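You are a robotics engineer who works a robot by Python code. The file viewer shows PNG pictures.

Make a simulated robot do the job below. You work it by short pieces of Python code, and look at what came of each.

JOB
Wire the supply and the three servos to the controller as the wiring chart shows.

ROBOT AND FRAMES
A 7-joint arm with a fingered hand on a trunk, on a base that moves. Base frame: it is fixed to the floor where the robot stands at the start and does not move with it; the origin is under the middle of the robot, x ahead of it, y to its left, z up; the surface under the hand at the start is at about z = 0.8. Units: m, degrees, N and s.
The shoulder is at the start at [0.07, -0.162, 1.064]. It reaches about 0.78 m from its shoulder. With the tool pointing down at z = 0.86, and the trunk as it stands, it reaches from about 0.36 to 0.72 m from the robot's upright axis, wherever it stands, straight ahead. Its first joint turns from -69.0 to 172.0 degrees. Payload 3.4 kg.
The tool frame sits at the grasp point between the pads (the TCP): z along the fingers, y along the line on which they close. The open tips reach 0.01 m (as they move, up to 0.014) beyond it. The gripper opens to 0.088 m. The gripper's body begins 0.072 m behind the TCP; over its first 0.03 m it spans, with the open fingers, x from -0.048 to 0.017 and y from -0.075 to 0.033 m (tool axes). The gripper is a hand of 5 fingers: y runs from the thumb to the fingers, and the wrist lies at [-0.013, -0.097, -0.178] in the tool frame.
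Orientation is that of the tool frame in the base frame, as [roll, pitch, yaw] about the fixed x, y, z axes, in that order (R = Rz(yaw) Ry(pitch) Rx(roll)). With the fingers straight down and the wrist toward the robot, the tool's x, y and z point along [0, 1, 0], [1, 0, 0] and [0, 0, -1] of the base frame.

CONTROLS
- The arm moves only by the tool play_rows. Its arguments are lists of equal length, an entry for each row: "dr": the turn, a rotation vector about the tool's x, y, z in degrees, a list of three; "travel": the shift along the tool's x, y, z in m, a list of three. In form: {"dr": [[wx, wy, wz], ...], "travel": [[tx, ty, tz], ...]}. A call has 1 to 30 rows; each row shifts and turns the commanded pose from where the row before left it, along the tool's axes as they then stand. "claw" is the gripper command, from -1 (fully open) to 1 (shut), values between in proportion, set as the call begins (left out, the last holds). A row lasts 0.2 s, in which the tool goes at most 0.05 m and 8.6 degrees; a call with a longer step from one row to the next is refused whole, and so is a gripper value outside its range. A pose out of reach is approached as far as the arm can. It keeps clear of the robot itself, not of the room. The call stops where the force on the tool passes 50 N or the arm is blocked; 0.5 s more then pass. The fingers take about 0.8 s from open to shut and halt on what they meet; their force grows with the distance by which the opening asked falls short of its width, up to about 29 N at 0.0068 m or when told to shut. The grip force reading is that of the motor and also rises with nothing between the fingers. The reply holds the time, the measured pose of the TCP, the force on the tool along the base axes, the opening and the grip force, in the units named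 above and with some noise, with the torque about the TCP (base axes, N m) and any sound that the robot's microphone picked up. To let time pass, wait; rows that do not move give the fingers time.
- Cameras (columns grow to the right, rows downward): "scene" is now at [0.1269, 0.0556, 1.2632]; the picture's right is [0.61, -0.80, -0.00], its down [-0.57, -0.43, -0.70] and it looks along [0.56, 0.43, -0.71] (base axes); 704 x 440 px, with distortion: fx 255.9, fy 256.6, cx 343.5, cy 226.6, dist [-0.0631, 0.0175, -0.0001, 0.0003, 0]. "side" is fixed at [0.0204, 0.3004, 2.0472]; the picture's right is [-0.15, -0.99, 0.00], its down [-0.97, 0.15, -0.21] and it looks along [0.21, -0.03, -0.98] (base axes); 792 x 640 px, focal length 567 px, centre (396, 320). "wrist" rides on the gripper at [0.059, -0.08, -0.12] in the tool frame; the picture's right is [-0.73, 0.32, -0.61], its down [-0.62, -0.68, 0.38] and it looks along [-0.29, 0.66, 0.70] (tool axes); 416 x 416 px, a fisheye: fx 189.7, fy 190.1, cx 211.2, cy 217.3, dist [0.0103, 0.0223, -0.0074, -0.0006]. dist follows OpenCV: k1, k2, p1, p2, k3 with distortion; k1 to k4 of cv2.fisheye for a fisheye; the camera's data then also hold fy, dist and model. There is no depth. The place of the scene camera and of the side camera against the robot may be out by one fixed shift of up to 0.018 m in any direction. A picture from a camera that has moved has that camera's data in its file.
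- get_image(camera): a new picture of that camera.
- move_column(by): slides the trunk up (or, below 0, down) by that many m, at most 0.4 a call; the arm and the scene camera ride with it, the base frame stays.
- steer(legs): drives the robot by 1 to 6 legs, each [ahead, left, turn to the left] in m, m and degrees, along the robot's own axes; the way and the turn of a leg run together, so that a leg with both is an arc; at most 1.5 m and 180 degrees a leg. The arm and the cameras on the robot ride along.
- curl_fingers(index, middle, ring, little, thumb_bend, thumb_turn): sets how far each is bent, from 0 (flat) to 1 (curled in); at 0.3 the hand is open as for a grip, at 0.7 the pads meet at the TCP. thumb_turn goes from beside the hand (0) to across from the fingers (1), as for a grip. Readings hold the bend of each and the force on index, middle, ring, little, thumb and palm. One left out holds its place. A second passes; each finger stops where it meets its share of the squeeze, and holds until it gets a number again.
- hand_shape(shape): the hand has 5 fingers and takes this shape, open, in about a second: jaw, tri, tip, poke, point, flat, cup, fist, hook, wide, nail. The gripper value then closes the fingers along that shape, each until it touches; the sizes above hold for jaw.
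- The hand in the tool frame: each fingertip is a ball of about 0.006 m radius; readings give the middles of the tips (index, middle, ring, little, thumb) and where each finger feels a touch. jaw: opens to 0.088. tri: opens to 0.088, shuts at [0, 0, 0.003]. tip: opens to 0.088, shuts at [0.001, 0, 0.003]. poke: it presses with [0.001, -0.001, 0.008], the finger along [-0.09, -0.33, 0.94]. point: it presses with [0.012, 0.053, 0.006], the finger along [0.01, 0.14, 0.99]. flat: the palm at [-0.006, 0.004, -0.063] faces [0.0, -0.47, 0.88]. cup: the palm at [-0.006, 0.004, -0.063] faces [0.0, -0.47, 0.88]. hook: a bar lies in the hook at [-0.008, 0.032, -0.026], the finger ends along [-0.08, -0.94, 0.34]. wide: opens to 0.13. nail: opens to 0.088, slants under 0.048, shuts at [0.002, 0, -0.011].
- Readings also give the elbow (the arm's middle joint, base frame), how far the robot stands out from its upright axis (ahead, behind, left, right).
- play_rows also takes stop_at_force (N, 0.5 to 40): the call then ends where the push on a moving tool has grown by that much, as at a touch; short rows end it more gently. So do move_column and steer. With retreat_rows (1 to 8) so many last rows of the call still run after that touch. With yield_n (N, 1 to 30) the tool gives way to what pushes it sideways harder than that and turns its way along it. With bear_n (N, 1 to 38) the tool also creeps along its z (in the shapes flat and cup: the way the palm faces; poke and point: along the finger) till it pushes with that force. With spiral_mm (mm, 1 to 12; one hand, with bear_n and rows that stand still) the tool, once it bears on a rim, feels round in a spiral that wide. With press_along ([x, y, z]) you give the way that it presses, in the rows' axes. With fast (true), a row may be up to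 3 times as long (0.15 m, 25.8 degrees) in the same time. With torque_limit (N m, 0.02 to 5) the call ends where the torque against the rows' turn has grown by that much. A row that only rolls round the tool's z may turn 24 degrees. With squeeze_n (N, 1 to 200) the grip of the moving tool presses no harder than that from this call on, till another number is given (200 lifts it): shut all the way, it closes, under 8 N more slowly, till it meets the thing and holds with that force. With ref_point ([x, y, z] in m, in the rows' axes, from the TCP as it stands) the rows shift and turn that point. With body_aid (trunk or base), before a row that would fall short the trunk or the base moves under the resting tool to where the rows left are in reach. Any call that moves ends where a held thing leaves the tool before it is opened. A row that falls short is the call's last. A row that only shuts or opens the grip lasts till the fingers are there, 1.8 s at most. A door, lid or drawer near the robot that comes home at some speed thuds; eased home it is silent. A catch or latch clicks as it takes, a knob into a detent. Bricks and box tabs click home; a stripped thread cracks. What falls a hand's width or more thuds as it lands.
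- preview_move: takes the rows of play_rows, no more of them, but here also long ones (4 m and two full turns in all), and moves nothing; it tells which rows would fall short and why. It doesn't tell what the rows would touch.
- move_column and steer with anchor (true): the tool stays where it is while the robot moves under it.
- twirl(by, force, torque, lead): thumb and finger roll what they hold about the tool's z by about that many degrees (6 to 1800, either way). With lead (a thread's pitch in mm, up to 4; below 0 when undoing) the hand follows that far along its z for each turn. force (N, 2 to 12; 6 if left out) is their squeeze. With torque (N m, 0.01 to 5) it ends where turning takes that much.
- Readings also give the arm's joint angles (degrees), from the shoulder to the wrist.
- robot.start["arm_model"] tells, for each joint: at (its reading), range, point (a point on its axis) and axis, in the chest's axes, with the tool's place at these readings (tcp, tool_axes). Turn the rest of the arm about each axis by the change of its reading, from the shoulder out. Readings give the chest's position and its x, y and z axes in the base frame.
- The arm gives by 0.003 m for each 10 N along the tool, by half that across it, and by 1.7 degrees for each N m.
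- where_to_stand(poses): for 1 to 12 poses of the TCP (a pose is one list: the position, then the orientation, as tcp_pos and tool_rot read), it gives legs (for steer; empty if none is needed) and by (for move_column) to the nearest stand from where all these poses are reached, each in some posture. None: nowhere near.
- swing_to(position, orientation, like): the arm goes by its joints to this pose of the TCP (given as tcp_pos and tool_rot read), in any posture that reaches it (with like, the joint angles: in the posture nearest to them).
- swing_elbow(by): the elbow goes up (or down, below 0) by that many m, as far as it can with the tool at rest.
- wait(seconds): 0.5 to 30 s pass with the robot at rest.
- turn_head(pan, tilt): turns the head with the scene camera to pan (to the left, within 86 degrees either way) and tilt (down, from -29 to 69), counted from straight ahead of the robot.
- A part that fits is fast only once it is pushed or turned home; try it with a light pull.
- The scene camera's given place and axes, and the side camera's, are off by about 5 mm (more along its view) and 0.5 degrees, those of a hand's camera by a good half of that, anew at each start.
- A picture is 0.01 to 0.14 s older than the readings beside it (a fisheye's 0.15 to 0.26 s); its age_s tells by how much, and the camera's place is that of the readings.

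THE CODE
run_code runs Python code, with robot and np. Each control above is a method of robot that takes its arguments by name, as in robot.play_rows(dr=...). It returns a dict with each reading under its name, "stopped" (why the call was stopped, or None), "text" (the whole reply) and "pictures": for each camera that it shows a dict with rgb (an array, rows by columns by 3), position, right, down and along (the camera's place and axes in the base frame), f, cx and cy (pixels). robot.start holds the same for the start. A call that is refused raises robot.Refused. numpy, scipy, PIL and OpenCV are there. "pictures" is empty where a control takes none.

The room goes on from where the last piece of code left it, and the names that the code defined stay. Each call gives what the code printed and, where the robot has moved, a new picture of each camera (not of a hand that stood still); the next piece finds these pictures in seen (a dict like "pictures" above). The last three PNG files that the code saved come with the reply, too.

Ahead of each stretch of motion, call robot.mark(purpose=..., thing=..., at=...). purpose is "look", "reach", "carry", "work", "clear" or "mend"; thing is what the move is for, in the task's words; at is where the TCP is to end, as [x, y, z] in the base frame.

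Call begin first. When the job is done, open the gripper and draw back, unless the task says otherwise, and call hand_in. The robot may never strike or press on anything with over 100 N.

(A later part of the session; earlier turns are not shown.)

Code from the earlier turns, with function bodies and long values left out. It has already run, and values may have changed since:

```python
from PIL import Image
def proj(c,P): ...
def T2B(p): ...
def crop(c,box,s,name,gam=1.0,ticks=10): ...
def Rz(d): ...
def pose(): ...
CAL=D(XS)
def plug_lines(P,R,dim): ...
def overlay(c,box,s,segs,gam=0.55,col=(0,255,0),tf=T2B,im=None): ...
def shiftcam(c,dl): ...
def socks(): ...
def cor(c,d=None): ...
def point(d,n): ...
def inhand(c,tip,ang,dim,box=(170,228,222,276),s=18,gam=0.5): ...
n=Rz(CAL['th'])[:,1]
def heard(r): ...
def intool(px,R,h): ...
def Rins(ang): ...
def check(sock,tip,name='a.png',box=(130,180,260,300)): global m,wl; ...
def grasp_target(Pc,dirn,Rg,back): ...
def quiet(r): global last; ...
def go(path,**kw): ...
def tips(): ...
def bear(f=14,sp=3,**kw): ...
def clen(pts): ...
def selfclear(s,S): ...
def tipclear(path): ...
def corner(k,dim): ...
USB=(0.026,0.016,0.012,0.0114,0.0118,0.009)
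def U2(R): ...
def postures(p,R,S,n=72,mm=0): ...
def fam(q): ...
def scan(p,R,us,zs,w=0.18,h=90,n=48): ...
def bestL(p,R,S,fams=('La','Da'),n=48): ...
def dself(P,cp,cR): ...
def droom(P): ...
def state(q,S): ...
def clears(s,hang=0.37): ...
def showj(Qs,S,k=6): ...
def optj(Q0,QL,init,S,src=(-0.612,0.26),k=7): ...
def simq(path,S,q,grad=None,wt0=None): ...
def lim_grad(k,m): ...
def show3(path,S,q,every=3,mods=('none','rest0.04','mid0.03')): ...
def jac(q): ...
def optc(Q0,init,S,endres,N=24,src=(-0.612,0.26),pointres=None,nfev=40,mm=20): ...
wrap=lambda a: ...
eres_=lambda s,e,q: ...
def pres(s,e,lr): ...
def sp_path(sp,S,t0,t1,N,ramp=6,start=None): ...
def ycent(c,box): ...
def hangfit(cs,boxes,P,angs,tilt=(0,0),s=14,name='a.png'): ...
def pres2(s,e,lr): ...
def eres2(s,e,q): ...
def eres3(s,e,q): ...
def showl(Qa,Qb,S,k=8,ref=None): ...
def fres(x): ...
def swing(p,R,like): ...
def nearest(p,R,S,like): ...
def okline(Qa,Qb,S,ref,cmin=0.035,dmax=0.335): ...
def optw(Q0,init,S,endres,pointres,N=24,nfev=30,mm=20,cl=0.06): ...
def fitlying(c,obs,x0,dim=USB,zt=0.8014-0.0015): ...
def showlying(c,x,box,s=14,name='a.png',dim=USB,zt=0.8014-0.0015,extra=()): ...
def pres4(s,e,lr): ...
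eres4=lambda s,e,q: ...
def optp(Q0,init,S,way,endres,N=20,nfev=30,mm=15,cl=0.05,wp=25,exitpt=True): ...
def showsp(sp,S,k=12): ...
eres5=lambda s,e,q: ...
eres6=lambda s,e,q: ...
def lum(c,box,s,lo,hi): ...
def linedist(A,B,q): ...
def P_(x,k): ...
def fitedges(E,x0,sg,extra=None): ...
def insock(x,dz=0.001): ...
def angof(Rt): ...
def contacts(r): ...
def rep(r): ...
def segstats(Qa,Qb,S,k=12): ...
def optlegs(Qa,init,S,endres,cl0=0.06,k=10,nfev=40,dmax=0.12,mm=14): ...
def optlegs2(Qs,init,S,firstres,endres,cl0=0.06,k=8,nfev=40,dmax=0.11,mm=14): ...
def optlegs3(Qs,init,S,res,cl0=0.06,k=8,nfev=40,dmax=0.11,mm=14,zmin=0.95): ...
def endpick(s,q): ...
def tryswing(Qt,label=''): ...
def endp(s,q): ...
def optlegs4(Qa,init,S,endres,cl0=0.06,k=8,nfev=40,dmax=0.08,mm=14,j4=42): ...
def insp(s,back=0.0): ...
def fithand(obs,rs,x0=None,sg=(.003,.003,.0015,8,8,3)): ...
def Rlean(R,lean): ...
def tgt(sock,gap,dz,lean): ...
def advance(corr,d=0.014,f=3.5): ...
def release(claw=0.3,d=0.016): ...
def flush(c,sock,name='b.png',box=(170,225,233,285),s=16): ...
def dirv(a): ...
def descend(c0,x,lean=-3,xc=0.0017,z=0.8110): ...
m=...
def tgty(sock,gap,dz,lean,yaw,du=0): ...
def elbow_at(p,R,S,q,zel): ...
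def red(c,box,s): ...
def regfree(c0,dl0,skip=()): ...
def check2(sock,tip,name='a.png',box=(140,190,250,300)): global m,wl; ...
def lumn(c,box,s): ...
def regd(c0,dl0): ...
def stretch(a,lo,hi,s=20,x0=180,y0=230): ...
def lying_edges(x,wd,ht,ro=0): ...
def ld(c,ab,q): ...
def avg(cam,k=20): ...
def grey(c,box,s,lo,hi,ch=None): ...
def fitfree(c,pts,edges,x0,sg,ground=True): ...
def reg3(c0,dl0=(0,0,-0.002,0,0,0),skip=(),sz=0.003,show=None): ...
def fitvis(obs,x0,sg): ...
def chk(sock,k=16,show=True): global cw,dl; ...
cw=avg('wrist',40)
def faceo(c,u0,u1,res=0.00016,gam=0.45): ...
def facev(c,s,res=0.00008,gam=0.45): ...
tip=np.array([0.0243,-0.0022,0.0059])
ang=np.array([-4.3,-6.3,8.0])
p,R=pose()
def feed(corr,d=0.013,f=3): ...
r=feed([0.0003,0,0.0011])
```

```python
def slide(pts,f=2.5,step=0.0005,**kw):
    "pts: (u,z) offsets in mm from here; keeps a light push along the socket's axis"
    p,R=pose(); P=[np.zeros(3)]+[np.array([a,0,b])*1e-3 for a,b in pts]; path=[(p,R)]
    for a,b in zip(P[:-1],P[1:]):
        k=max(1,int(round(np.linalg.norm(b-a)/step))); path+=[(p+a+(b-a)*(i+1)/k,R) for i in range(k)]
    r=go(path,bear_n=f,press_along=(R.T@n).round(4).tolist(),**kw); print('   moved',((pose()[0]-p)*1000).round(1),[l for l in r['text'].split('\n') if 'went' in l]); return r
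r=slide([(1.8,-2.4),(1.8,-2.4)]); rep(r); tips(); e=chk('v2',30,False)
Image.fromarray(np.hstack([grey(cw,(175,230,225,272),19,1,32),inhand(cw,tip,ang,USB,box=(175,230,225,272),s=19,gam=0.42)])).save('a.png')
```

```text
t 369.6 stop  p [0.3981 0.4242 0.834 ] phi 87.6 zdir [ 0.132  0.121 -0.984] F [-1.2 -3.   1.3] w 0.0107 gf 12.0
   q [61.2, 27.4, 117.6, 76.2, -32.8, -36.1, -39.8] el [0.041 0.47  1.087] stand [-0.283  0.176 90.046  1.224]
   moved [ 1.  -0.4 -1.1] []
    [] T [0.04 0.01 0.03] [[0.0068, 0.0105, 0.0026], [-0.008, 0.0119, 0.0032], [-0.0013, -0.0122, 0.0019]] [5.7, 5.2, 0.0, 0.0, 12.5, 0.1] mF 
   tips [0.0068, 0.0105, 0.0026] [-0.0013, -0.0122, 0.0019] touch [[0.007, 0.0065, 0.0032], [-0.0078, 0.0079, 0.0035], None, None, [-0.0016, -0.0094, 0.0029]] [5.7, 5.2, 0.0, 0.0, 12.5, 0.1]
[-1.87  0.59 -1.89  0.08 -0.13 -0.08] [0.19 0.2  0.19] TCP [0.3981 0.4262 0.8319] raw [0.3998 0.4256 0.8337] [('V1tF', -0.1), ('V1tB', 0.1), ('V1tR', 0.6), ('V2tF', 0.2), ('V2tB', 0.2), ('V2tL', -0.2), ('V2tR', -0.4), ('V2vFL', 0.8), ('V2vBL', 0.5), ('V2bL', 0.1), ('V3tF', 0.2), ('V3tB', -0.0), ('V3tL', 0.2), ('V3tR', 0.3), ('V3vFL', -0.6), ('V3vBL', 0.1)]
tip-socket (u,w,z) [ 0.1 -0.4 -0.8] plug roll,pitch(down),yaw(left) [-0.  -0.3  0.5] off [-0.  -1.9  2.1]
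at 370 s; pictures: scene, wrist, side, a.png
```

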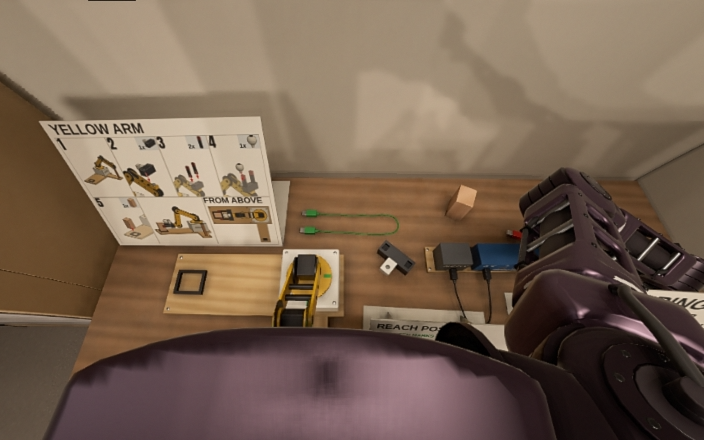

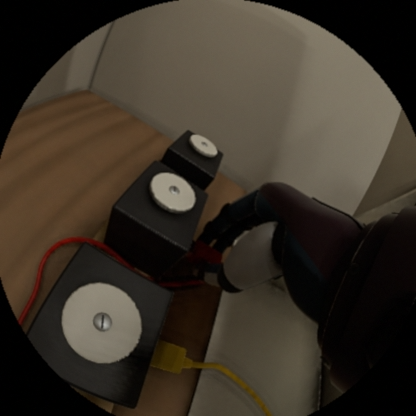

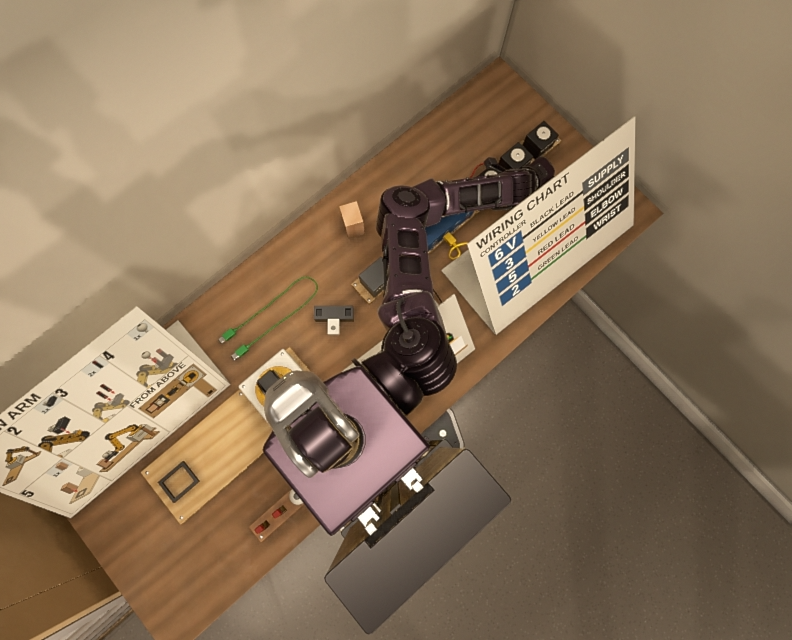

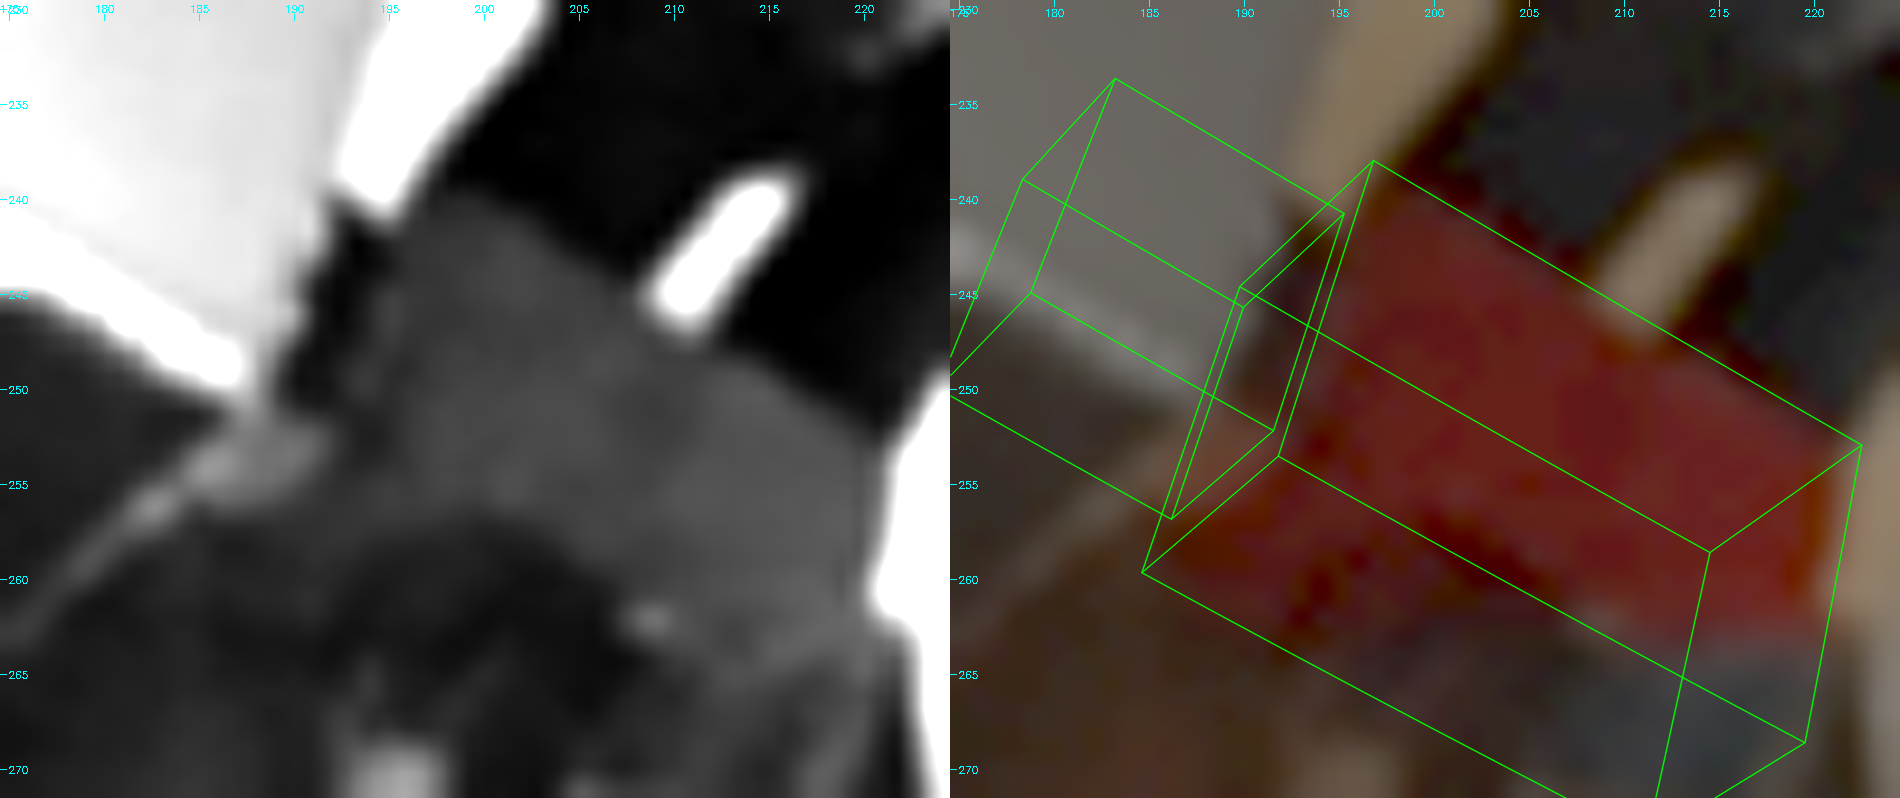

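```python
def circ(c0,r0,r1,a0,turn,k=16):
    a=np.radians(a0+np.linspace(0,360*turn,int(k*abs(turn))+1)); rr=np.linspace(r0,r1,len(a)); return [(c0[0]+x*np.cos(t),c0[1]+x*np.sin(t)) for x,t in zip(rr,a)]
pts=circ((-0.3,1.0),2.3,2.5,-90,-1,16)
try: r=slide(pts,f=2.5,step=0.001,stop_at_force=4)
except robot.Refused as ex_: print('refused',ex_); r=slide(pts,f=2.5,step=0.001)
rep(r); tips(); e=chk('v2',30,False)
Image.fromarray(np.hstack([grey(cw,(175,230,225,272),19,1,32),inhand(cw,tip,ang,USB,box=(175,230,225,272),s=19,gam=0.42)])).save('a.png')
```

```text
t 373.2 stop  p [0.3983 0.4265 0.832 ] phi 87.6 zdir [ 0.132  0.121 -0.984] F [-0.3 -2.2  2.7] w 0.0101 gf 12.2
   q [61.0, 27.3, 117.5, 75.9, -32.9, -35.9, -39.4] el [0.039 0.473 1.088] stand [-0.283  0.176 90.042  1.224]
   moved [ 0.2  2.2 -2. ] []
    [] T [0.04 0.   0.03] [[0.0079, 0.0103, 0.0037], [-0.008, 0.0119, 0.0032], [-0.0013, -0.0126, 0.0029]] [6.3, 5.4, 0.1, 0.0, 12.7, 0.1] mF 
   tips [0.0079, 0.0103, 0.0037] [-0.0013, -0.0126, 0.0029] touch [[0.0071, 0.0077, 0.0028], [-0.0074, 0.0077, 0.0031], None, None, [0.0004, -0.009, 0.0038]] [6.3, 5.4, 0.1, 0.0, 12.7, 0.1]
[-0.88  1.24 -1.88  0.04 -0.12  0.01] [0.16 0.17 0.17] TCP [0.3989 0.4284 0.8317] raw [0.3995 0.4271 0.8335] [('V1tF', -0.1), ('V1tB', 0.1), ('V1tR', -0.0), ('V2tF', -0.1), ('V2tB', 0.2), ('V2tL', 0.2), ('V2tR', -0.4), ('V2vFL', -0.1), ('V2vBL', 0.3), ('V2bL', 0.2), ('V3tF', 0.0), ('V3tB', -0.0), ('V3tL', 0.2), ('V3tR', 0.2), ('V3vFL', -0.3), ('V3vBL', 0.3)]
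tip-socket (u,w,z) [ 0.9  1.9 -1. ] plug roll,pitch(down),yaw(left) [-0.  -0.4  0.5] off [-0.6 -2.   0.3]
at 373 s; pictures: scene, wrist, side, a.png
```

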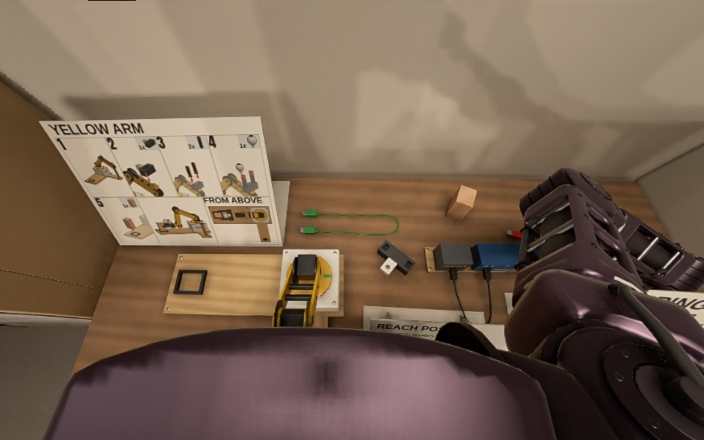

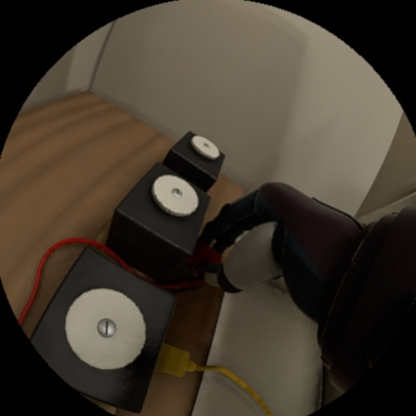

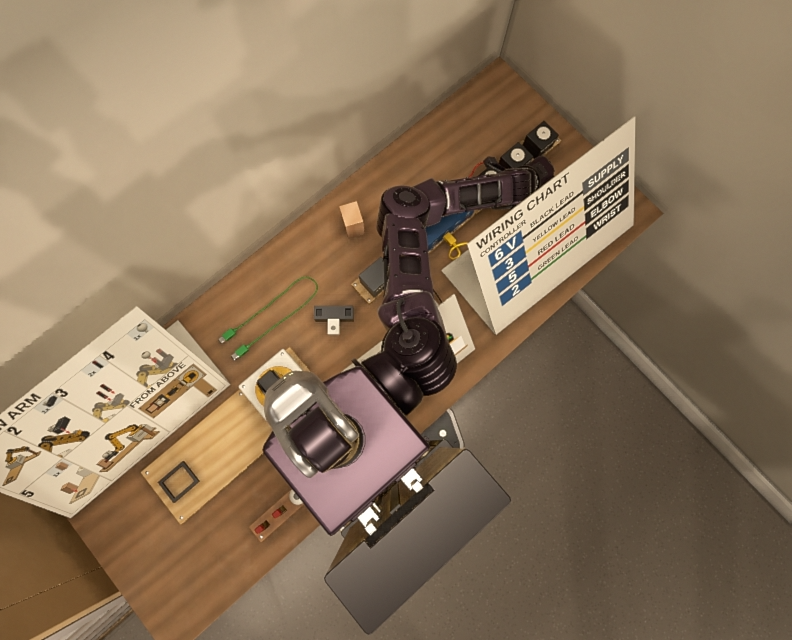

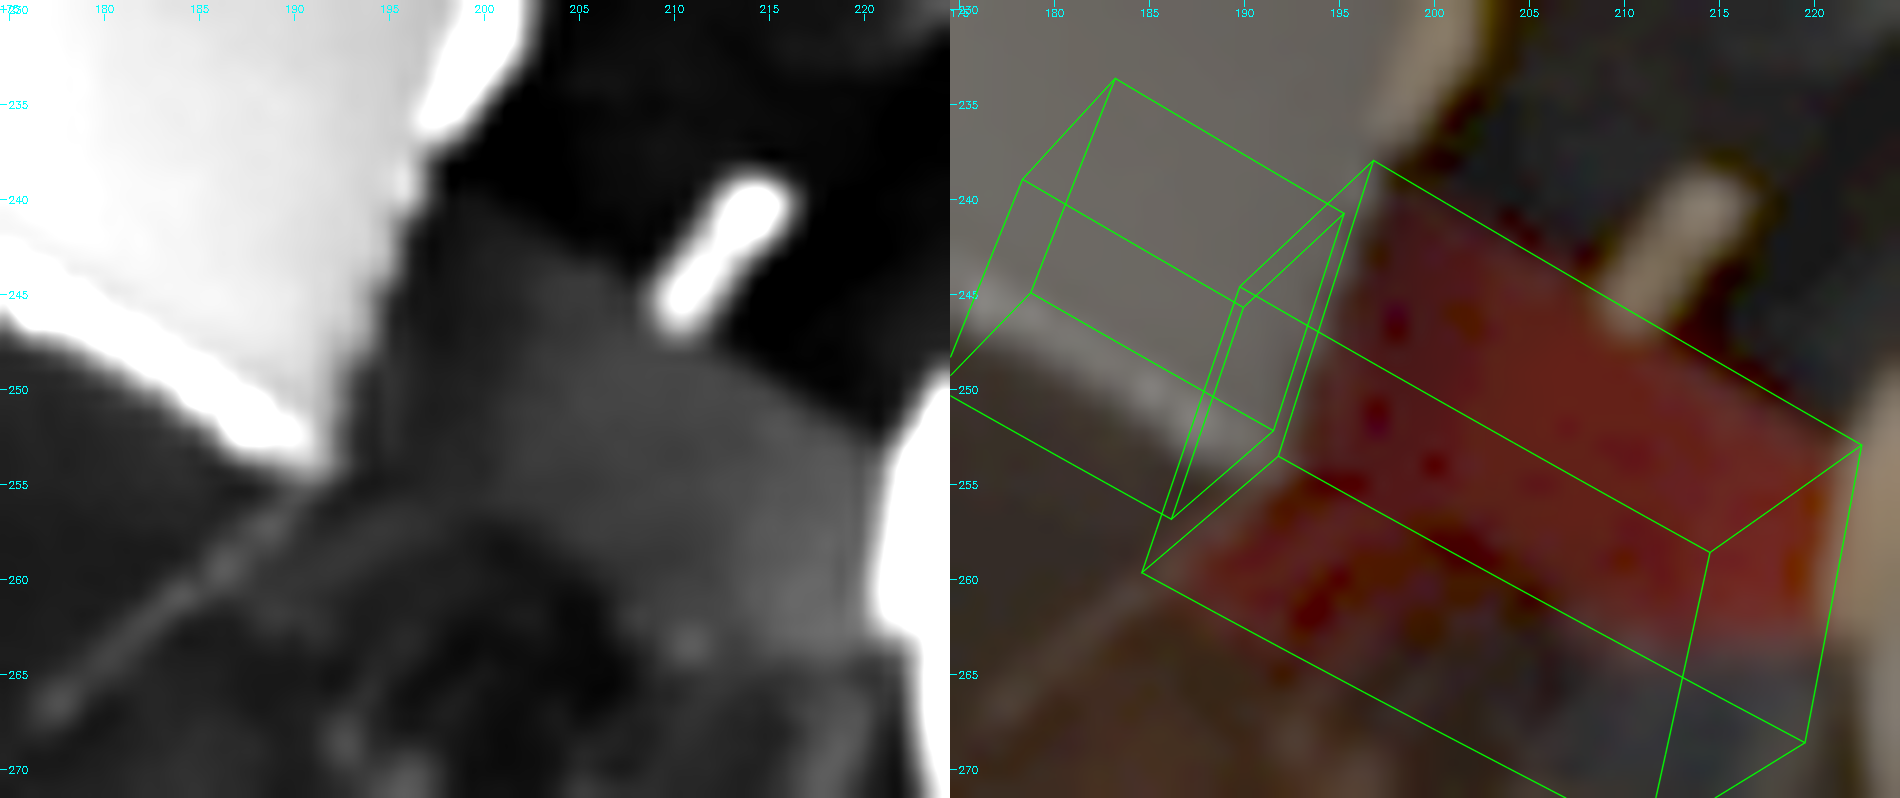

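```python
r=slide([(-0.7,1.0)]+[(-0.7,1.0)]*3,f=4,step=0.0004); rep(r); tips(); e=chk('v2',20,False)
Image.fromarray(inhand(cw,tip,ang,USB,box=(175,230,225,272),s=19,gam=0.42)).save('a.png')
```

```text
t 374.6 stop  p [0.397  0.4275 0.8325] phi 87.6 zdir [ 0.134  0.117 -0.984] F [-0.5 -3.5  0.7] w 0.01 gf 12.0
   q [61.3, 27.1, 117.4, 76.2, -33.2, -35.7, -39.2] el [0.041 0.47  1.085] stand [-0.283  0.176 90.038  1.224]
   moved [-1.3  1.1  0.5] []
    [] T [0.02 0.07 0.01] [[0.0084, 0.0107, 0.003], [-0.008, 0.0119, 0.0032], [-0.0002, -0.0123, 0.0034]] [6.3, 5.4, 0.1, 0.0, 12.6, 0.1] mF [-0.9 -3.2  0.7]
   tips [0.0084, 0.0107, 0.003] [-0.0002, -0.0123, 0.0034] touch [[0.0071, 0.0074, 0.0026], [-0.0078, 0.0084, 0.0032], None, None, [0.0004, -0.0088, 0.0027]] [6.3, 5.4, 0.1, 0.0, 12.6, 0.1]
[-0.46  0.85 -2.44  0.03 -0.14 -0.15] [0.17 0.17 0.17] TCP [0.3972 0.4287 0.8318] raw [0.3975 0.428  0.834 ] [('StB', 0.3), ('V1tF', -0.0), ('V1tB', 0.3), ('V1tR', -0.2), ('V2tF', -0.1), ('V2tB', 0.2), ('V2tL', 0.2), ('V2tR', -0.5), ('V2vFL', -0.0), ('V2vBL', 0.3), ('V2bL', 0.4), ('V3tF', -0.1), ('V3tB', -0.1), ('V3tL', 0.2), ('V3tR', 0.3), ('V3vFL', -0.3), ('V3vBL', 0.2)]
tip-socket (u,w,z) [-0.7  2.2 -0.9] plug roll,pitch(down),yaw(left) [-0.  -0.4  0.4] off [-0.2 -1.2  0.7]
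at 375 s; pictures: scene, wrist, side, a.png
```

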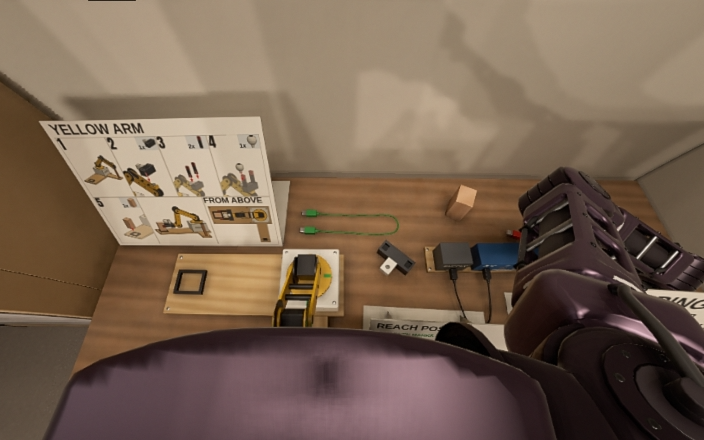

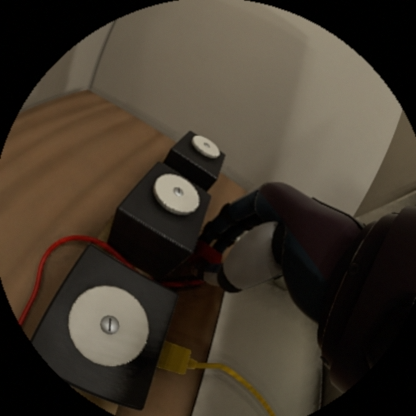

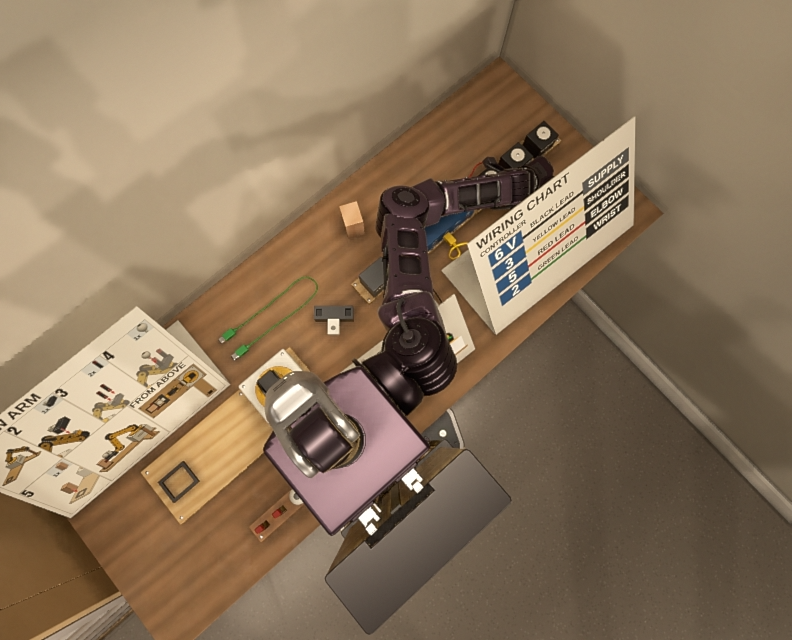

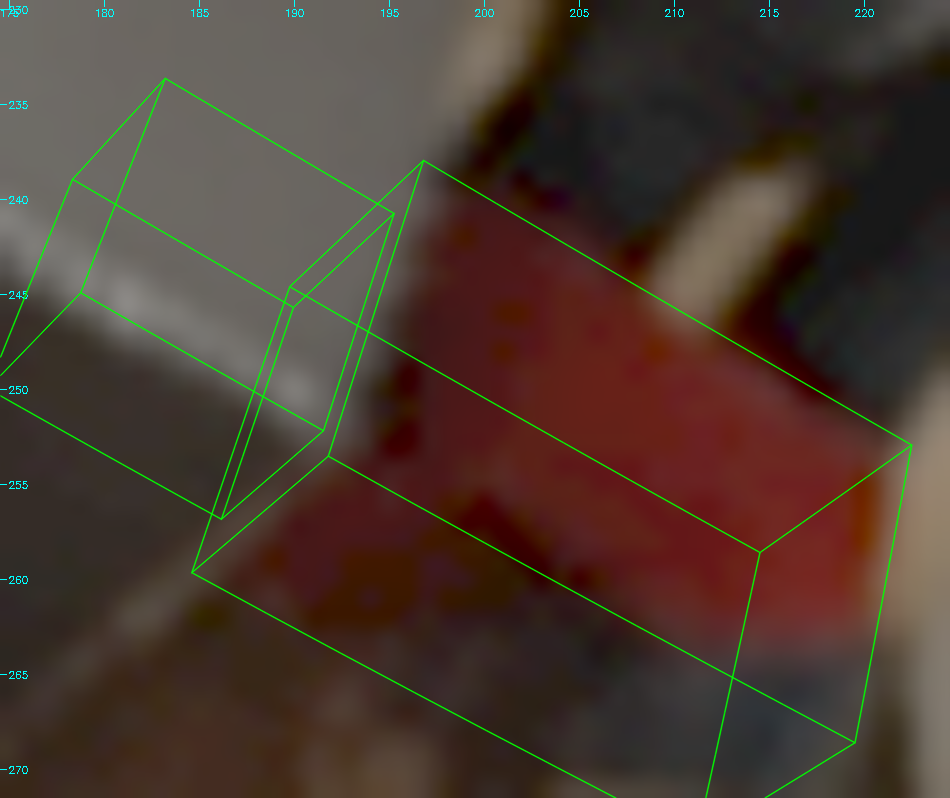

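```python
pts=[(0.3,1.2),(0.3,2.4),(-0.9,2.0),(-1.0,0.9),(0.3,1.0),(0.3,1.0)]
r=slide(pts,f=6,step=0.0007,squeeze_n=16); rep(r); tips(); e=chk('v2',20,False)
Image.fromarray(inhand(cw,tip,ang,USB,box=(175,230,230,275),s=19,gam=0.42)).save('a.png')
```

```text
t 377.1 stop  p [0.3965 0.4305 0.8343] phi 87.5 zdir [ 0.132  0.117 -0.984] F [-1.1 -5.1  0.5] w 0.0093 gf 16.5
   q [61.8, 26.9, 117.3, 76.2, -33.9, -35.4, -38.8] el [0.035 0.474 1.086] stand [-0.283  0.176 90.046  1.224]
   moved [-0.5  3.   1.8] []
    [] T [ 0.01 -0.01  0.05] [[0.0071, 0.011, 0.003], [-0.0087, 0.0109, 0.002], [-0.0002, -0.0123, 0.0034]] [7.1, 8.0, 0.0, 0.0, 16.6, 0.0] mF 
   tips [0.0071, 0.011, 0.003] [-0.0002, -0.0123, 0.0034] touch [[0.0066, 0.0062, 0.0033], [-0.0082, 0.0079, 0.0025], None, None, [-0.0002, -0.008, 0.0029]] [7.1, 8.0, 0.0, 0.0, 16.6, 0.0]
[-1.68  0.58 -1.73  0.02 -0.08 -0.01] [0.17 0.17 0.18] TCP [0.397  0.4312 0.8332] raw [0.3985 0.4306 0.8348] [('V1tF', 0.1), ('V1tB', 0.1), ('V1tR', 0.1), ('V2tF', -0.1), ('V2tB', 0.1), ('V2tL', -0.1), ('V2tR', -0.3), ('V2vFL', 0.1), ('V2vBL', 0.4), ('V2bL', 0.3), ('V3tF', 0.1), ('V3tB', 0.0), ('V3tL', 0.2), ('V3tR', 0.0), ('V3vFL', -0.5), ('V3vBL', 0.2)]
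tip-socket (u,w,z) [-1.   4.7  0.5] plug roll,pitch(down),yaw(left) [ 0.  -0.3  0.4] off [-0.4 -0.7  1.1]
at 377 s; pictures: scene, wrist, side, a.png
```

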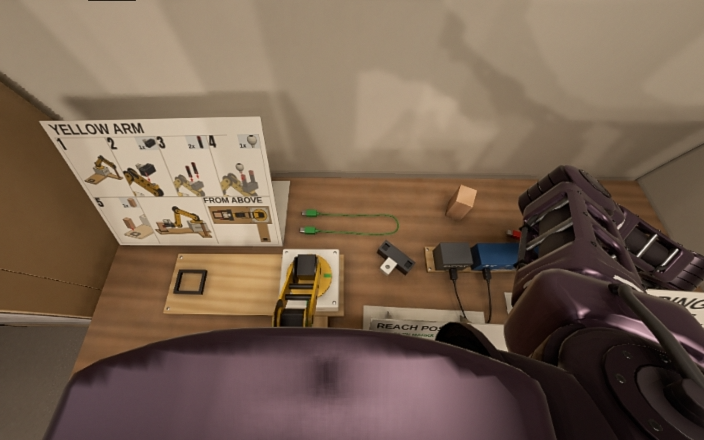

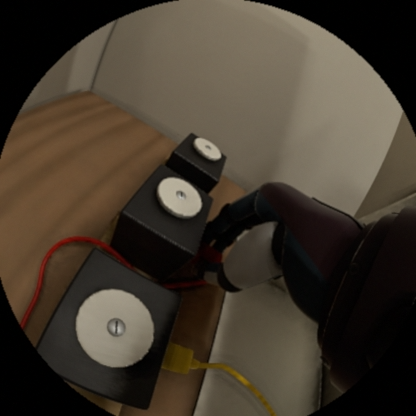

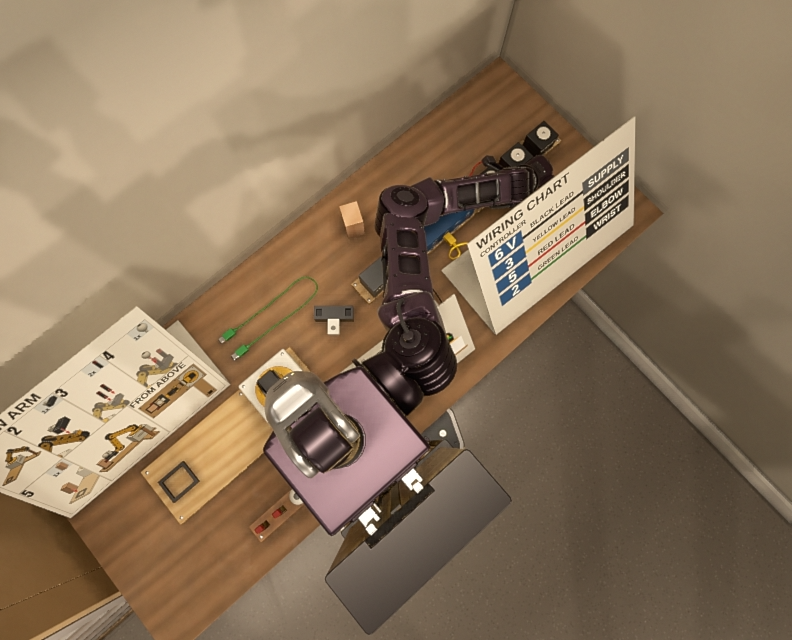

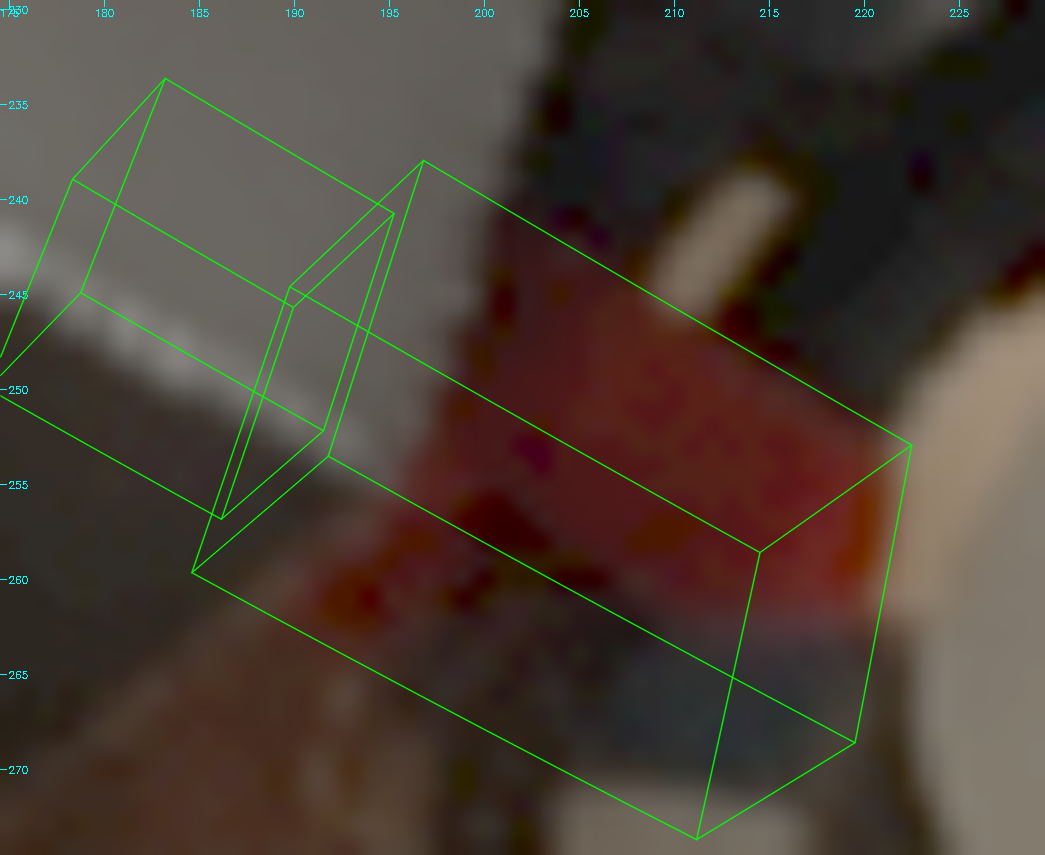

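```python
r=bear(18,0,k=7,squeeze_n=27); rep(r); e=chk('v2',20,False)
Image.fromarray(inhand(cw,tip,ang,USB,box=(175,230,230,275),s=19,gam=0.42)).save('a.png')
```

```text
t 379.0 stop  p [0.397  0.4359 0.8358] phi 87.3 zdir [ 0.136  0.109 -0.985] F [ -1.6 -13.2   1.1] w 0.0065 gf 27.1
   q [62.7, 27.0, 117.3, 74.7, -36.5, -33.3, -37.1] el [0.04  0.476 1.09 ] stand [-0.284  0.174 90.05   1.224]
    None [] ['mean force: [-10.27, -6.39, 1.06]'] [0.5 5.4 1.5] [0.01, 0.02, 0.04]
   tips [0.0057, 0.0101, 0.0035] [-0.0042, -0.0115, 0.0027] touch [[0.0051, 0.0066, 0.0027], [-0.0087, 0.0089, 0.0032], None, None, [-0.0032, -0.0075, 0.0036]] [13.3, 13.3, 0.0, 0.0, 29.5, 0.1]
    [] T [-0.01  0.02  0.04] [[0.0057, 0.0101, 0.0035], [-0.0084, 0.0125, 0.0023], [-0.0042, -0.0115, 0.0027]] [13.3, 13.3, 0.0, 0.0, 29.5, 0.1] mF [ -0.1 -12.1   1.1]
[-0.42  0.01 -1.13  0.03  0.45 -0.55] [0.19 0.18 0.23] TCP [0.3991 0.4365 0.8348] raw [0.401  0.4373 0.8366] [('V1tF', 0.3), ('V1tB', -0.5), ('V1tR', 0.0), ('V2tB', 0.6), ('V2tR', 0.1), ('V2vFL', 0.5), ('V2vBL', -0.1), ('V2bL', -0.1), ('V3tF', -0.1), ('V3tB', -0.1), ('V3tL', -0.4), ('V3tR', 0.3), ('V3vFL', -0.6), ('V3vBL', 0.3)]
tip-socket (u,w,z) [ 1.5 10.   1.8] plug roll,pitch(down),yaw(left) [ 0.4  0.2 -0.3] off [-2.2 -0.6  1. ]
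at 379 s; pictures: scene, wrist, side, a.png
```

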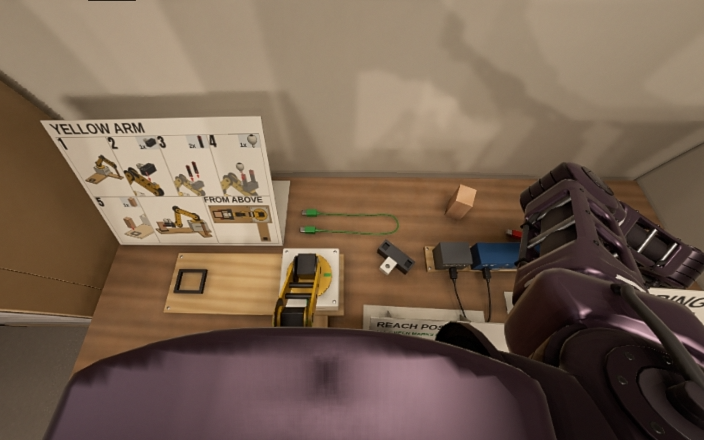

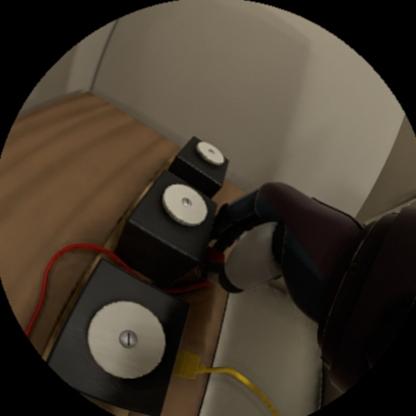

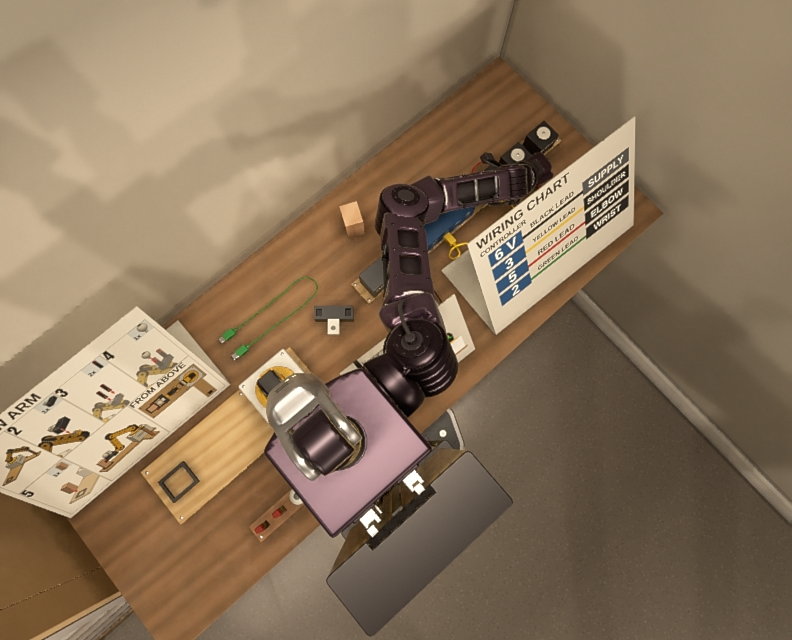

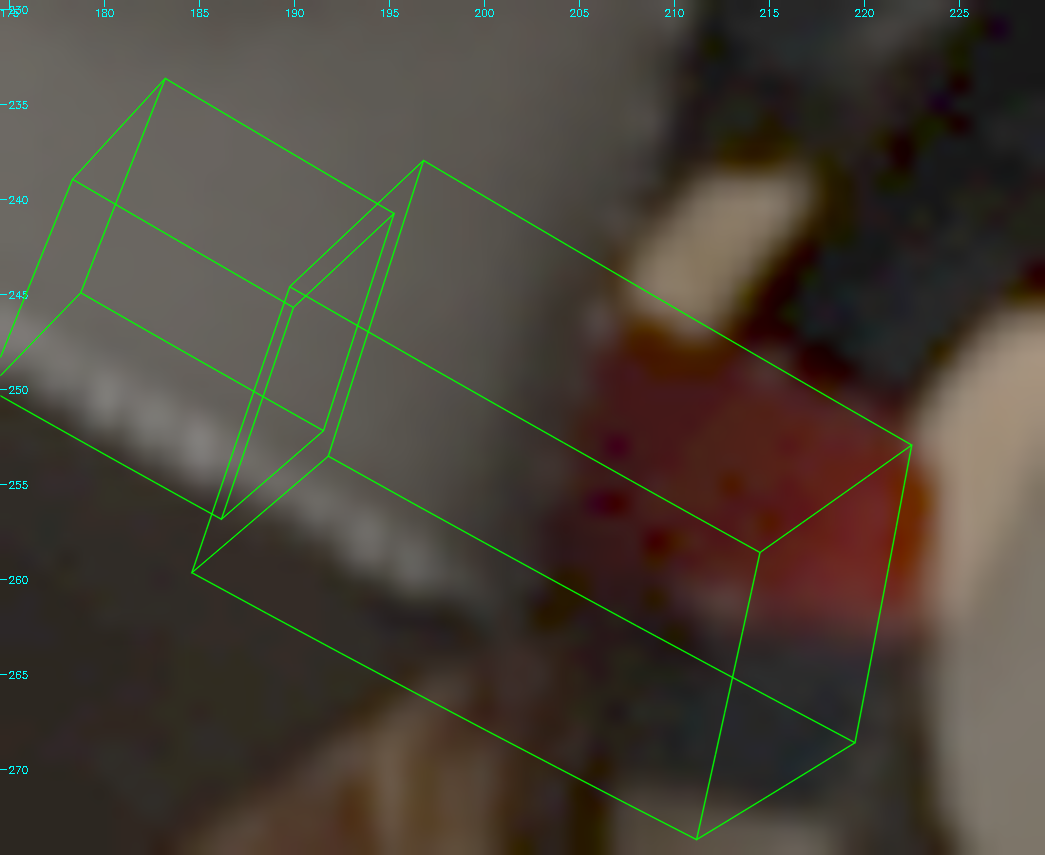

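```python
r=bear(20,0,k=5); rep(r); e=chk('v2',20,False)
Image.fromarray(inhand(cw,tip,ang,USB,box=(175,230,235,275),s=17,gam=0.42)).save('a.png')
```

```text
t 380.4 stop  p [0.397  0.4436 0.8361] phi 87.5 zdir [ 0.134  0.112 -0.985] F [ -5.2 -15.7   1.5] w 0.0075 gf 27.5
   q [63.3, 26.8, 117.4, 73.9, -37.7, -32.5, -36.4] el [0.037 0.479 1.092] stand [-0.285  0.172 90.038  1.224]
    None ['heard: snap'] ['mean force: [-14.16, -5.1, 1.64]'] [0.  7.7 0.3] [-0.01, 0.04, 0.15]
   tips [0.0009, 0.0101, 0.0028] [-0.0026, -0.0115, 0.002] touch [[0.0011, 0.0072, 0.0031], [-0.0081, 0.008, 0.0023], None, None, [-0.0014, -0.0087, 0.0037]] [14.0, 13.3, 0.0, 0.0, 30.2, 0.1]
    ['heard: snap'] T [-0.04  0.01  0.15] [[0.0009, 0.0101, 0.0028], [-0.009, 0.0113, 0.0024], [-0.0026, -0.0115, 0.002]] [14.0, 13.3, 0.0, 0.0, 30.2, 0.1] mF [ -3.3 -14.7   1.6]
[-1.15  0.4  -2.47  0.13 -0.01 -0.19] [0.17 0.22 0.21] TCP [0.3981 0.4444 0.8346] raw [0.3994 0.4441 0.8372] [('V1tF', -0.1), ('V1tB', 0.2), ('V1tR', 0.2), ('V2tB', 0.2), ('V2tR', 0.4), ('V2vFL', 0.3), ('V2vBL', 0.4), ('V2bL', -0.7), ('V3tF', 0.1), ('V3tB', -0.0), ('V3tL', -0.2), ('V3tR', 0.3), ('V3vFL', -0.8), ('V3vBL', 0.2)]
tip-socket (u,w,z) [ 0.2 17.9  1.7] plug roll,pitch(down),yaw(left) [0.1 0.1 0.4] off [-1.2 -0.8  1.5]
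at 380 s; pictures: scene, wrist, side, a.png
```

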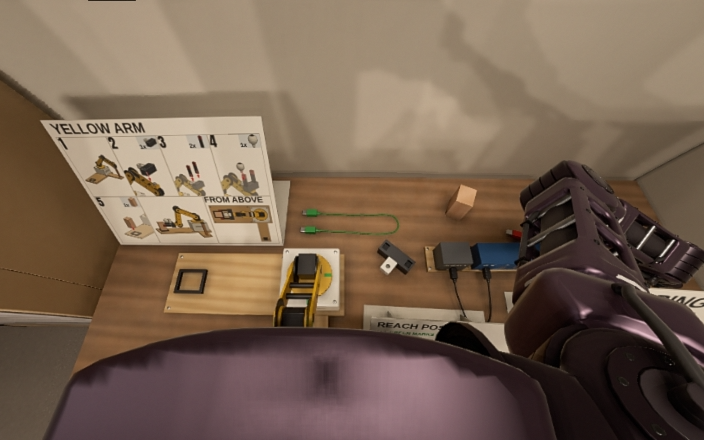

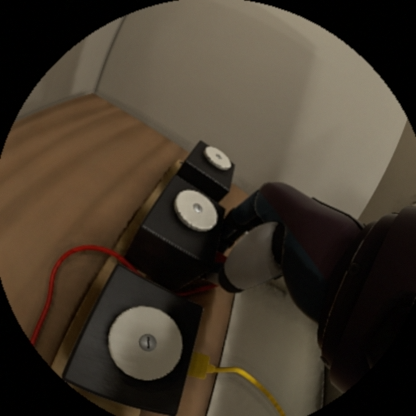

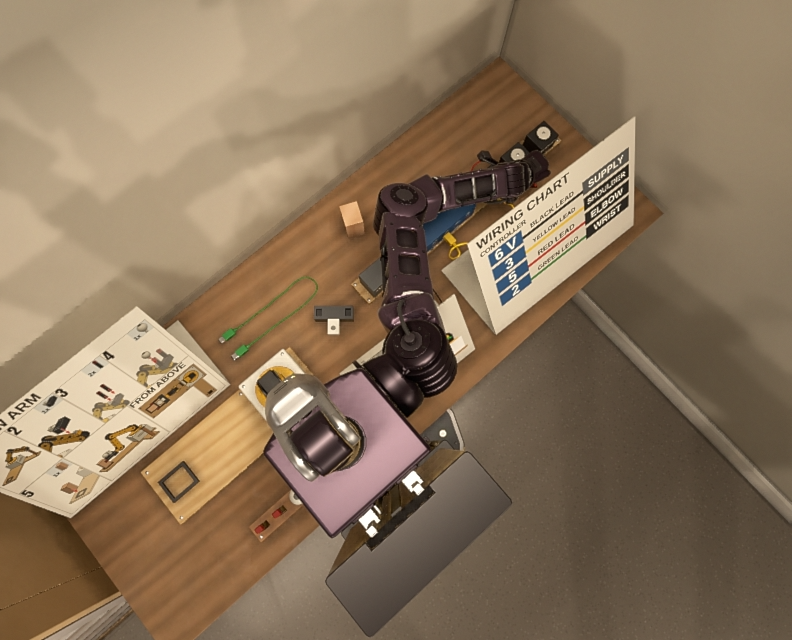

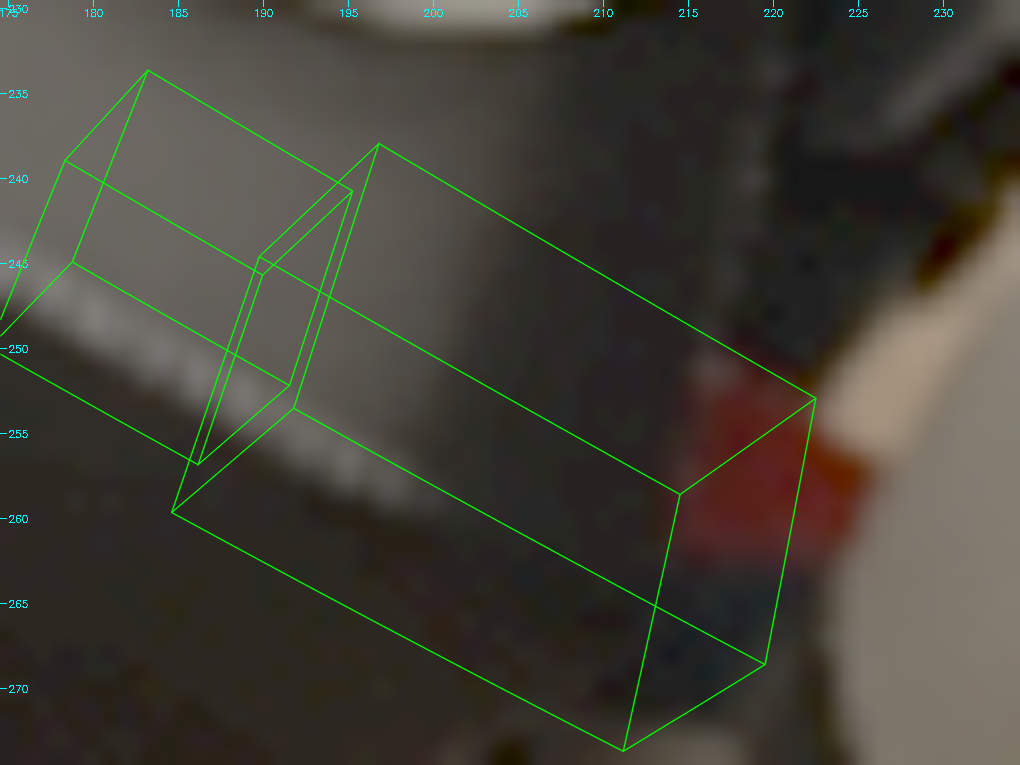

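```python
robot.mark(purpose="clear",thing="red lead's plug in the ELBOW servo",at=T2B(pose()[0]-n*0.018).tolist())
r=release(0.3,0.020); rep(r)
cw=avg('wrist',20); dl=reg3(cw,sz=0.002); m['dl']=dl
Pk2=point(CAL,'v2')-n*0.013; cwc=shiftcam(cor(cw),dl); q_=proj(cwc,T2B(Pk2)[None])[0].astype(int); bx=np.array([q_[0]-25,q_[1]-25,q_[0]+35,q_[1]+30])
Image.fromarray(np.hstack([crop(cw,bx,15,None,gam=0.45,ticks=5),overlay(cwc,bx,15,plug_lines(Pk2,Rz(90+CAL['th']),USB),gam=0.45)])).save('a.png')
```

```text
t 381.6 stop  p [0.3975 0.4331 0.8342] phi 87.7 zdir [ 0.132  0.119 -0.984] F [ 0.2  0.3 -0.2] w 0.0312 gf 0.1
   q [61.5, 26.8, 116.9, 75.8, -34.1, -35.4, -38.0] el [0.037 0.474 1.083] stand [-0.282  0.177 90.05   1.224]
    [] T [-0.02  0.04  0.02] [[0.0063, 0.0203, 0.0022], [-0.0082, 0.0206, 0.0032], [0.0005, -0.0232, 0.002]] [0.0, 0.0, 0.0, 0.0, 0.0, 0.0] mF 
[-2.35  1.16 -2.39  0.01 -0.11  0.09] [0.17 0.17 0.19] TCP [0.3975 0.4349 0.8329] raw [0.3996 0.4336 0.8351] [('V1tF', -0.0), ('V1tB', 0.2), ('V1tR', 0.3), ('V2tF', -0.2), ('V2tB', 0.0), ('V2tL', -0.2), ('V2tR', 0.0), ('V2vFL', -0.3), ('V2vBL', 0.4), ('V2bL', 0.4), ('V3tF', -0.0), ('V3tB', 0.0), ('V3tL', 0.1), ('V3tR', 0.0), ('V3vFL', -0.5), ('V3vBL', 0.4)]
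at 382 s; pictures: scene, wrist, side, a.png
```

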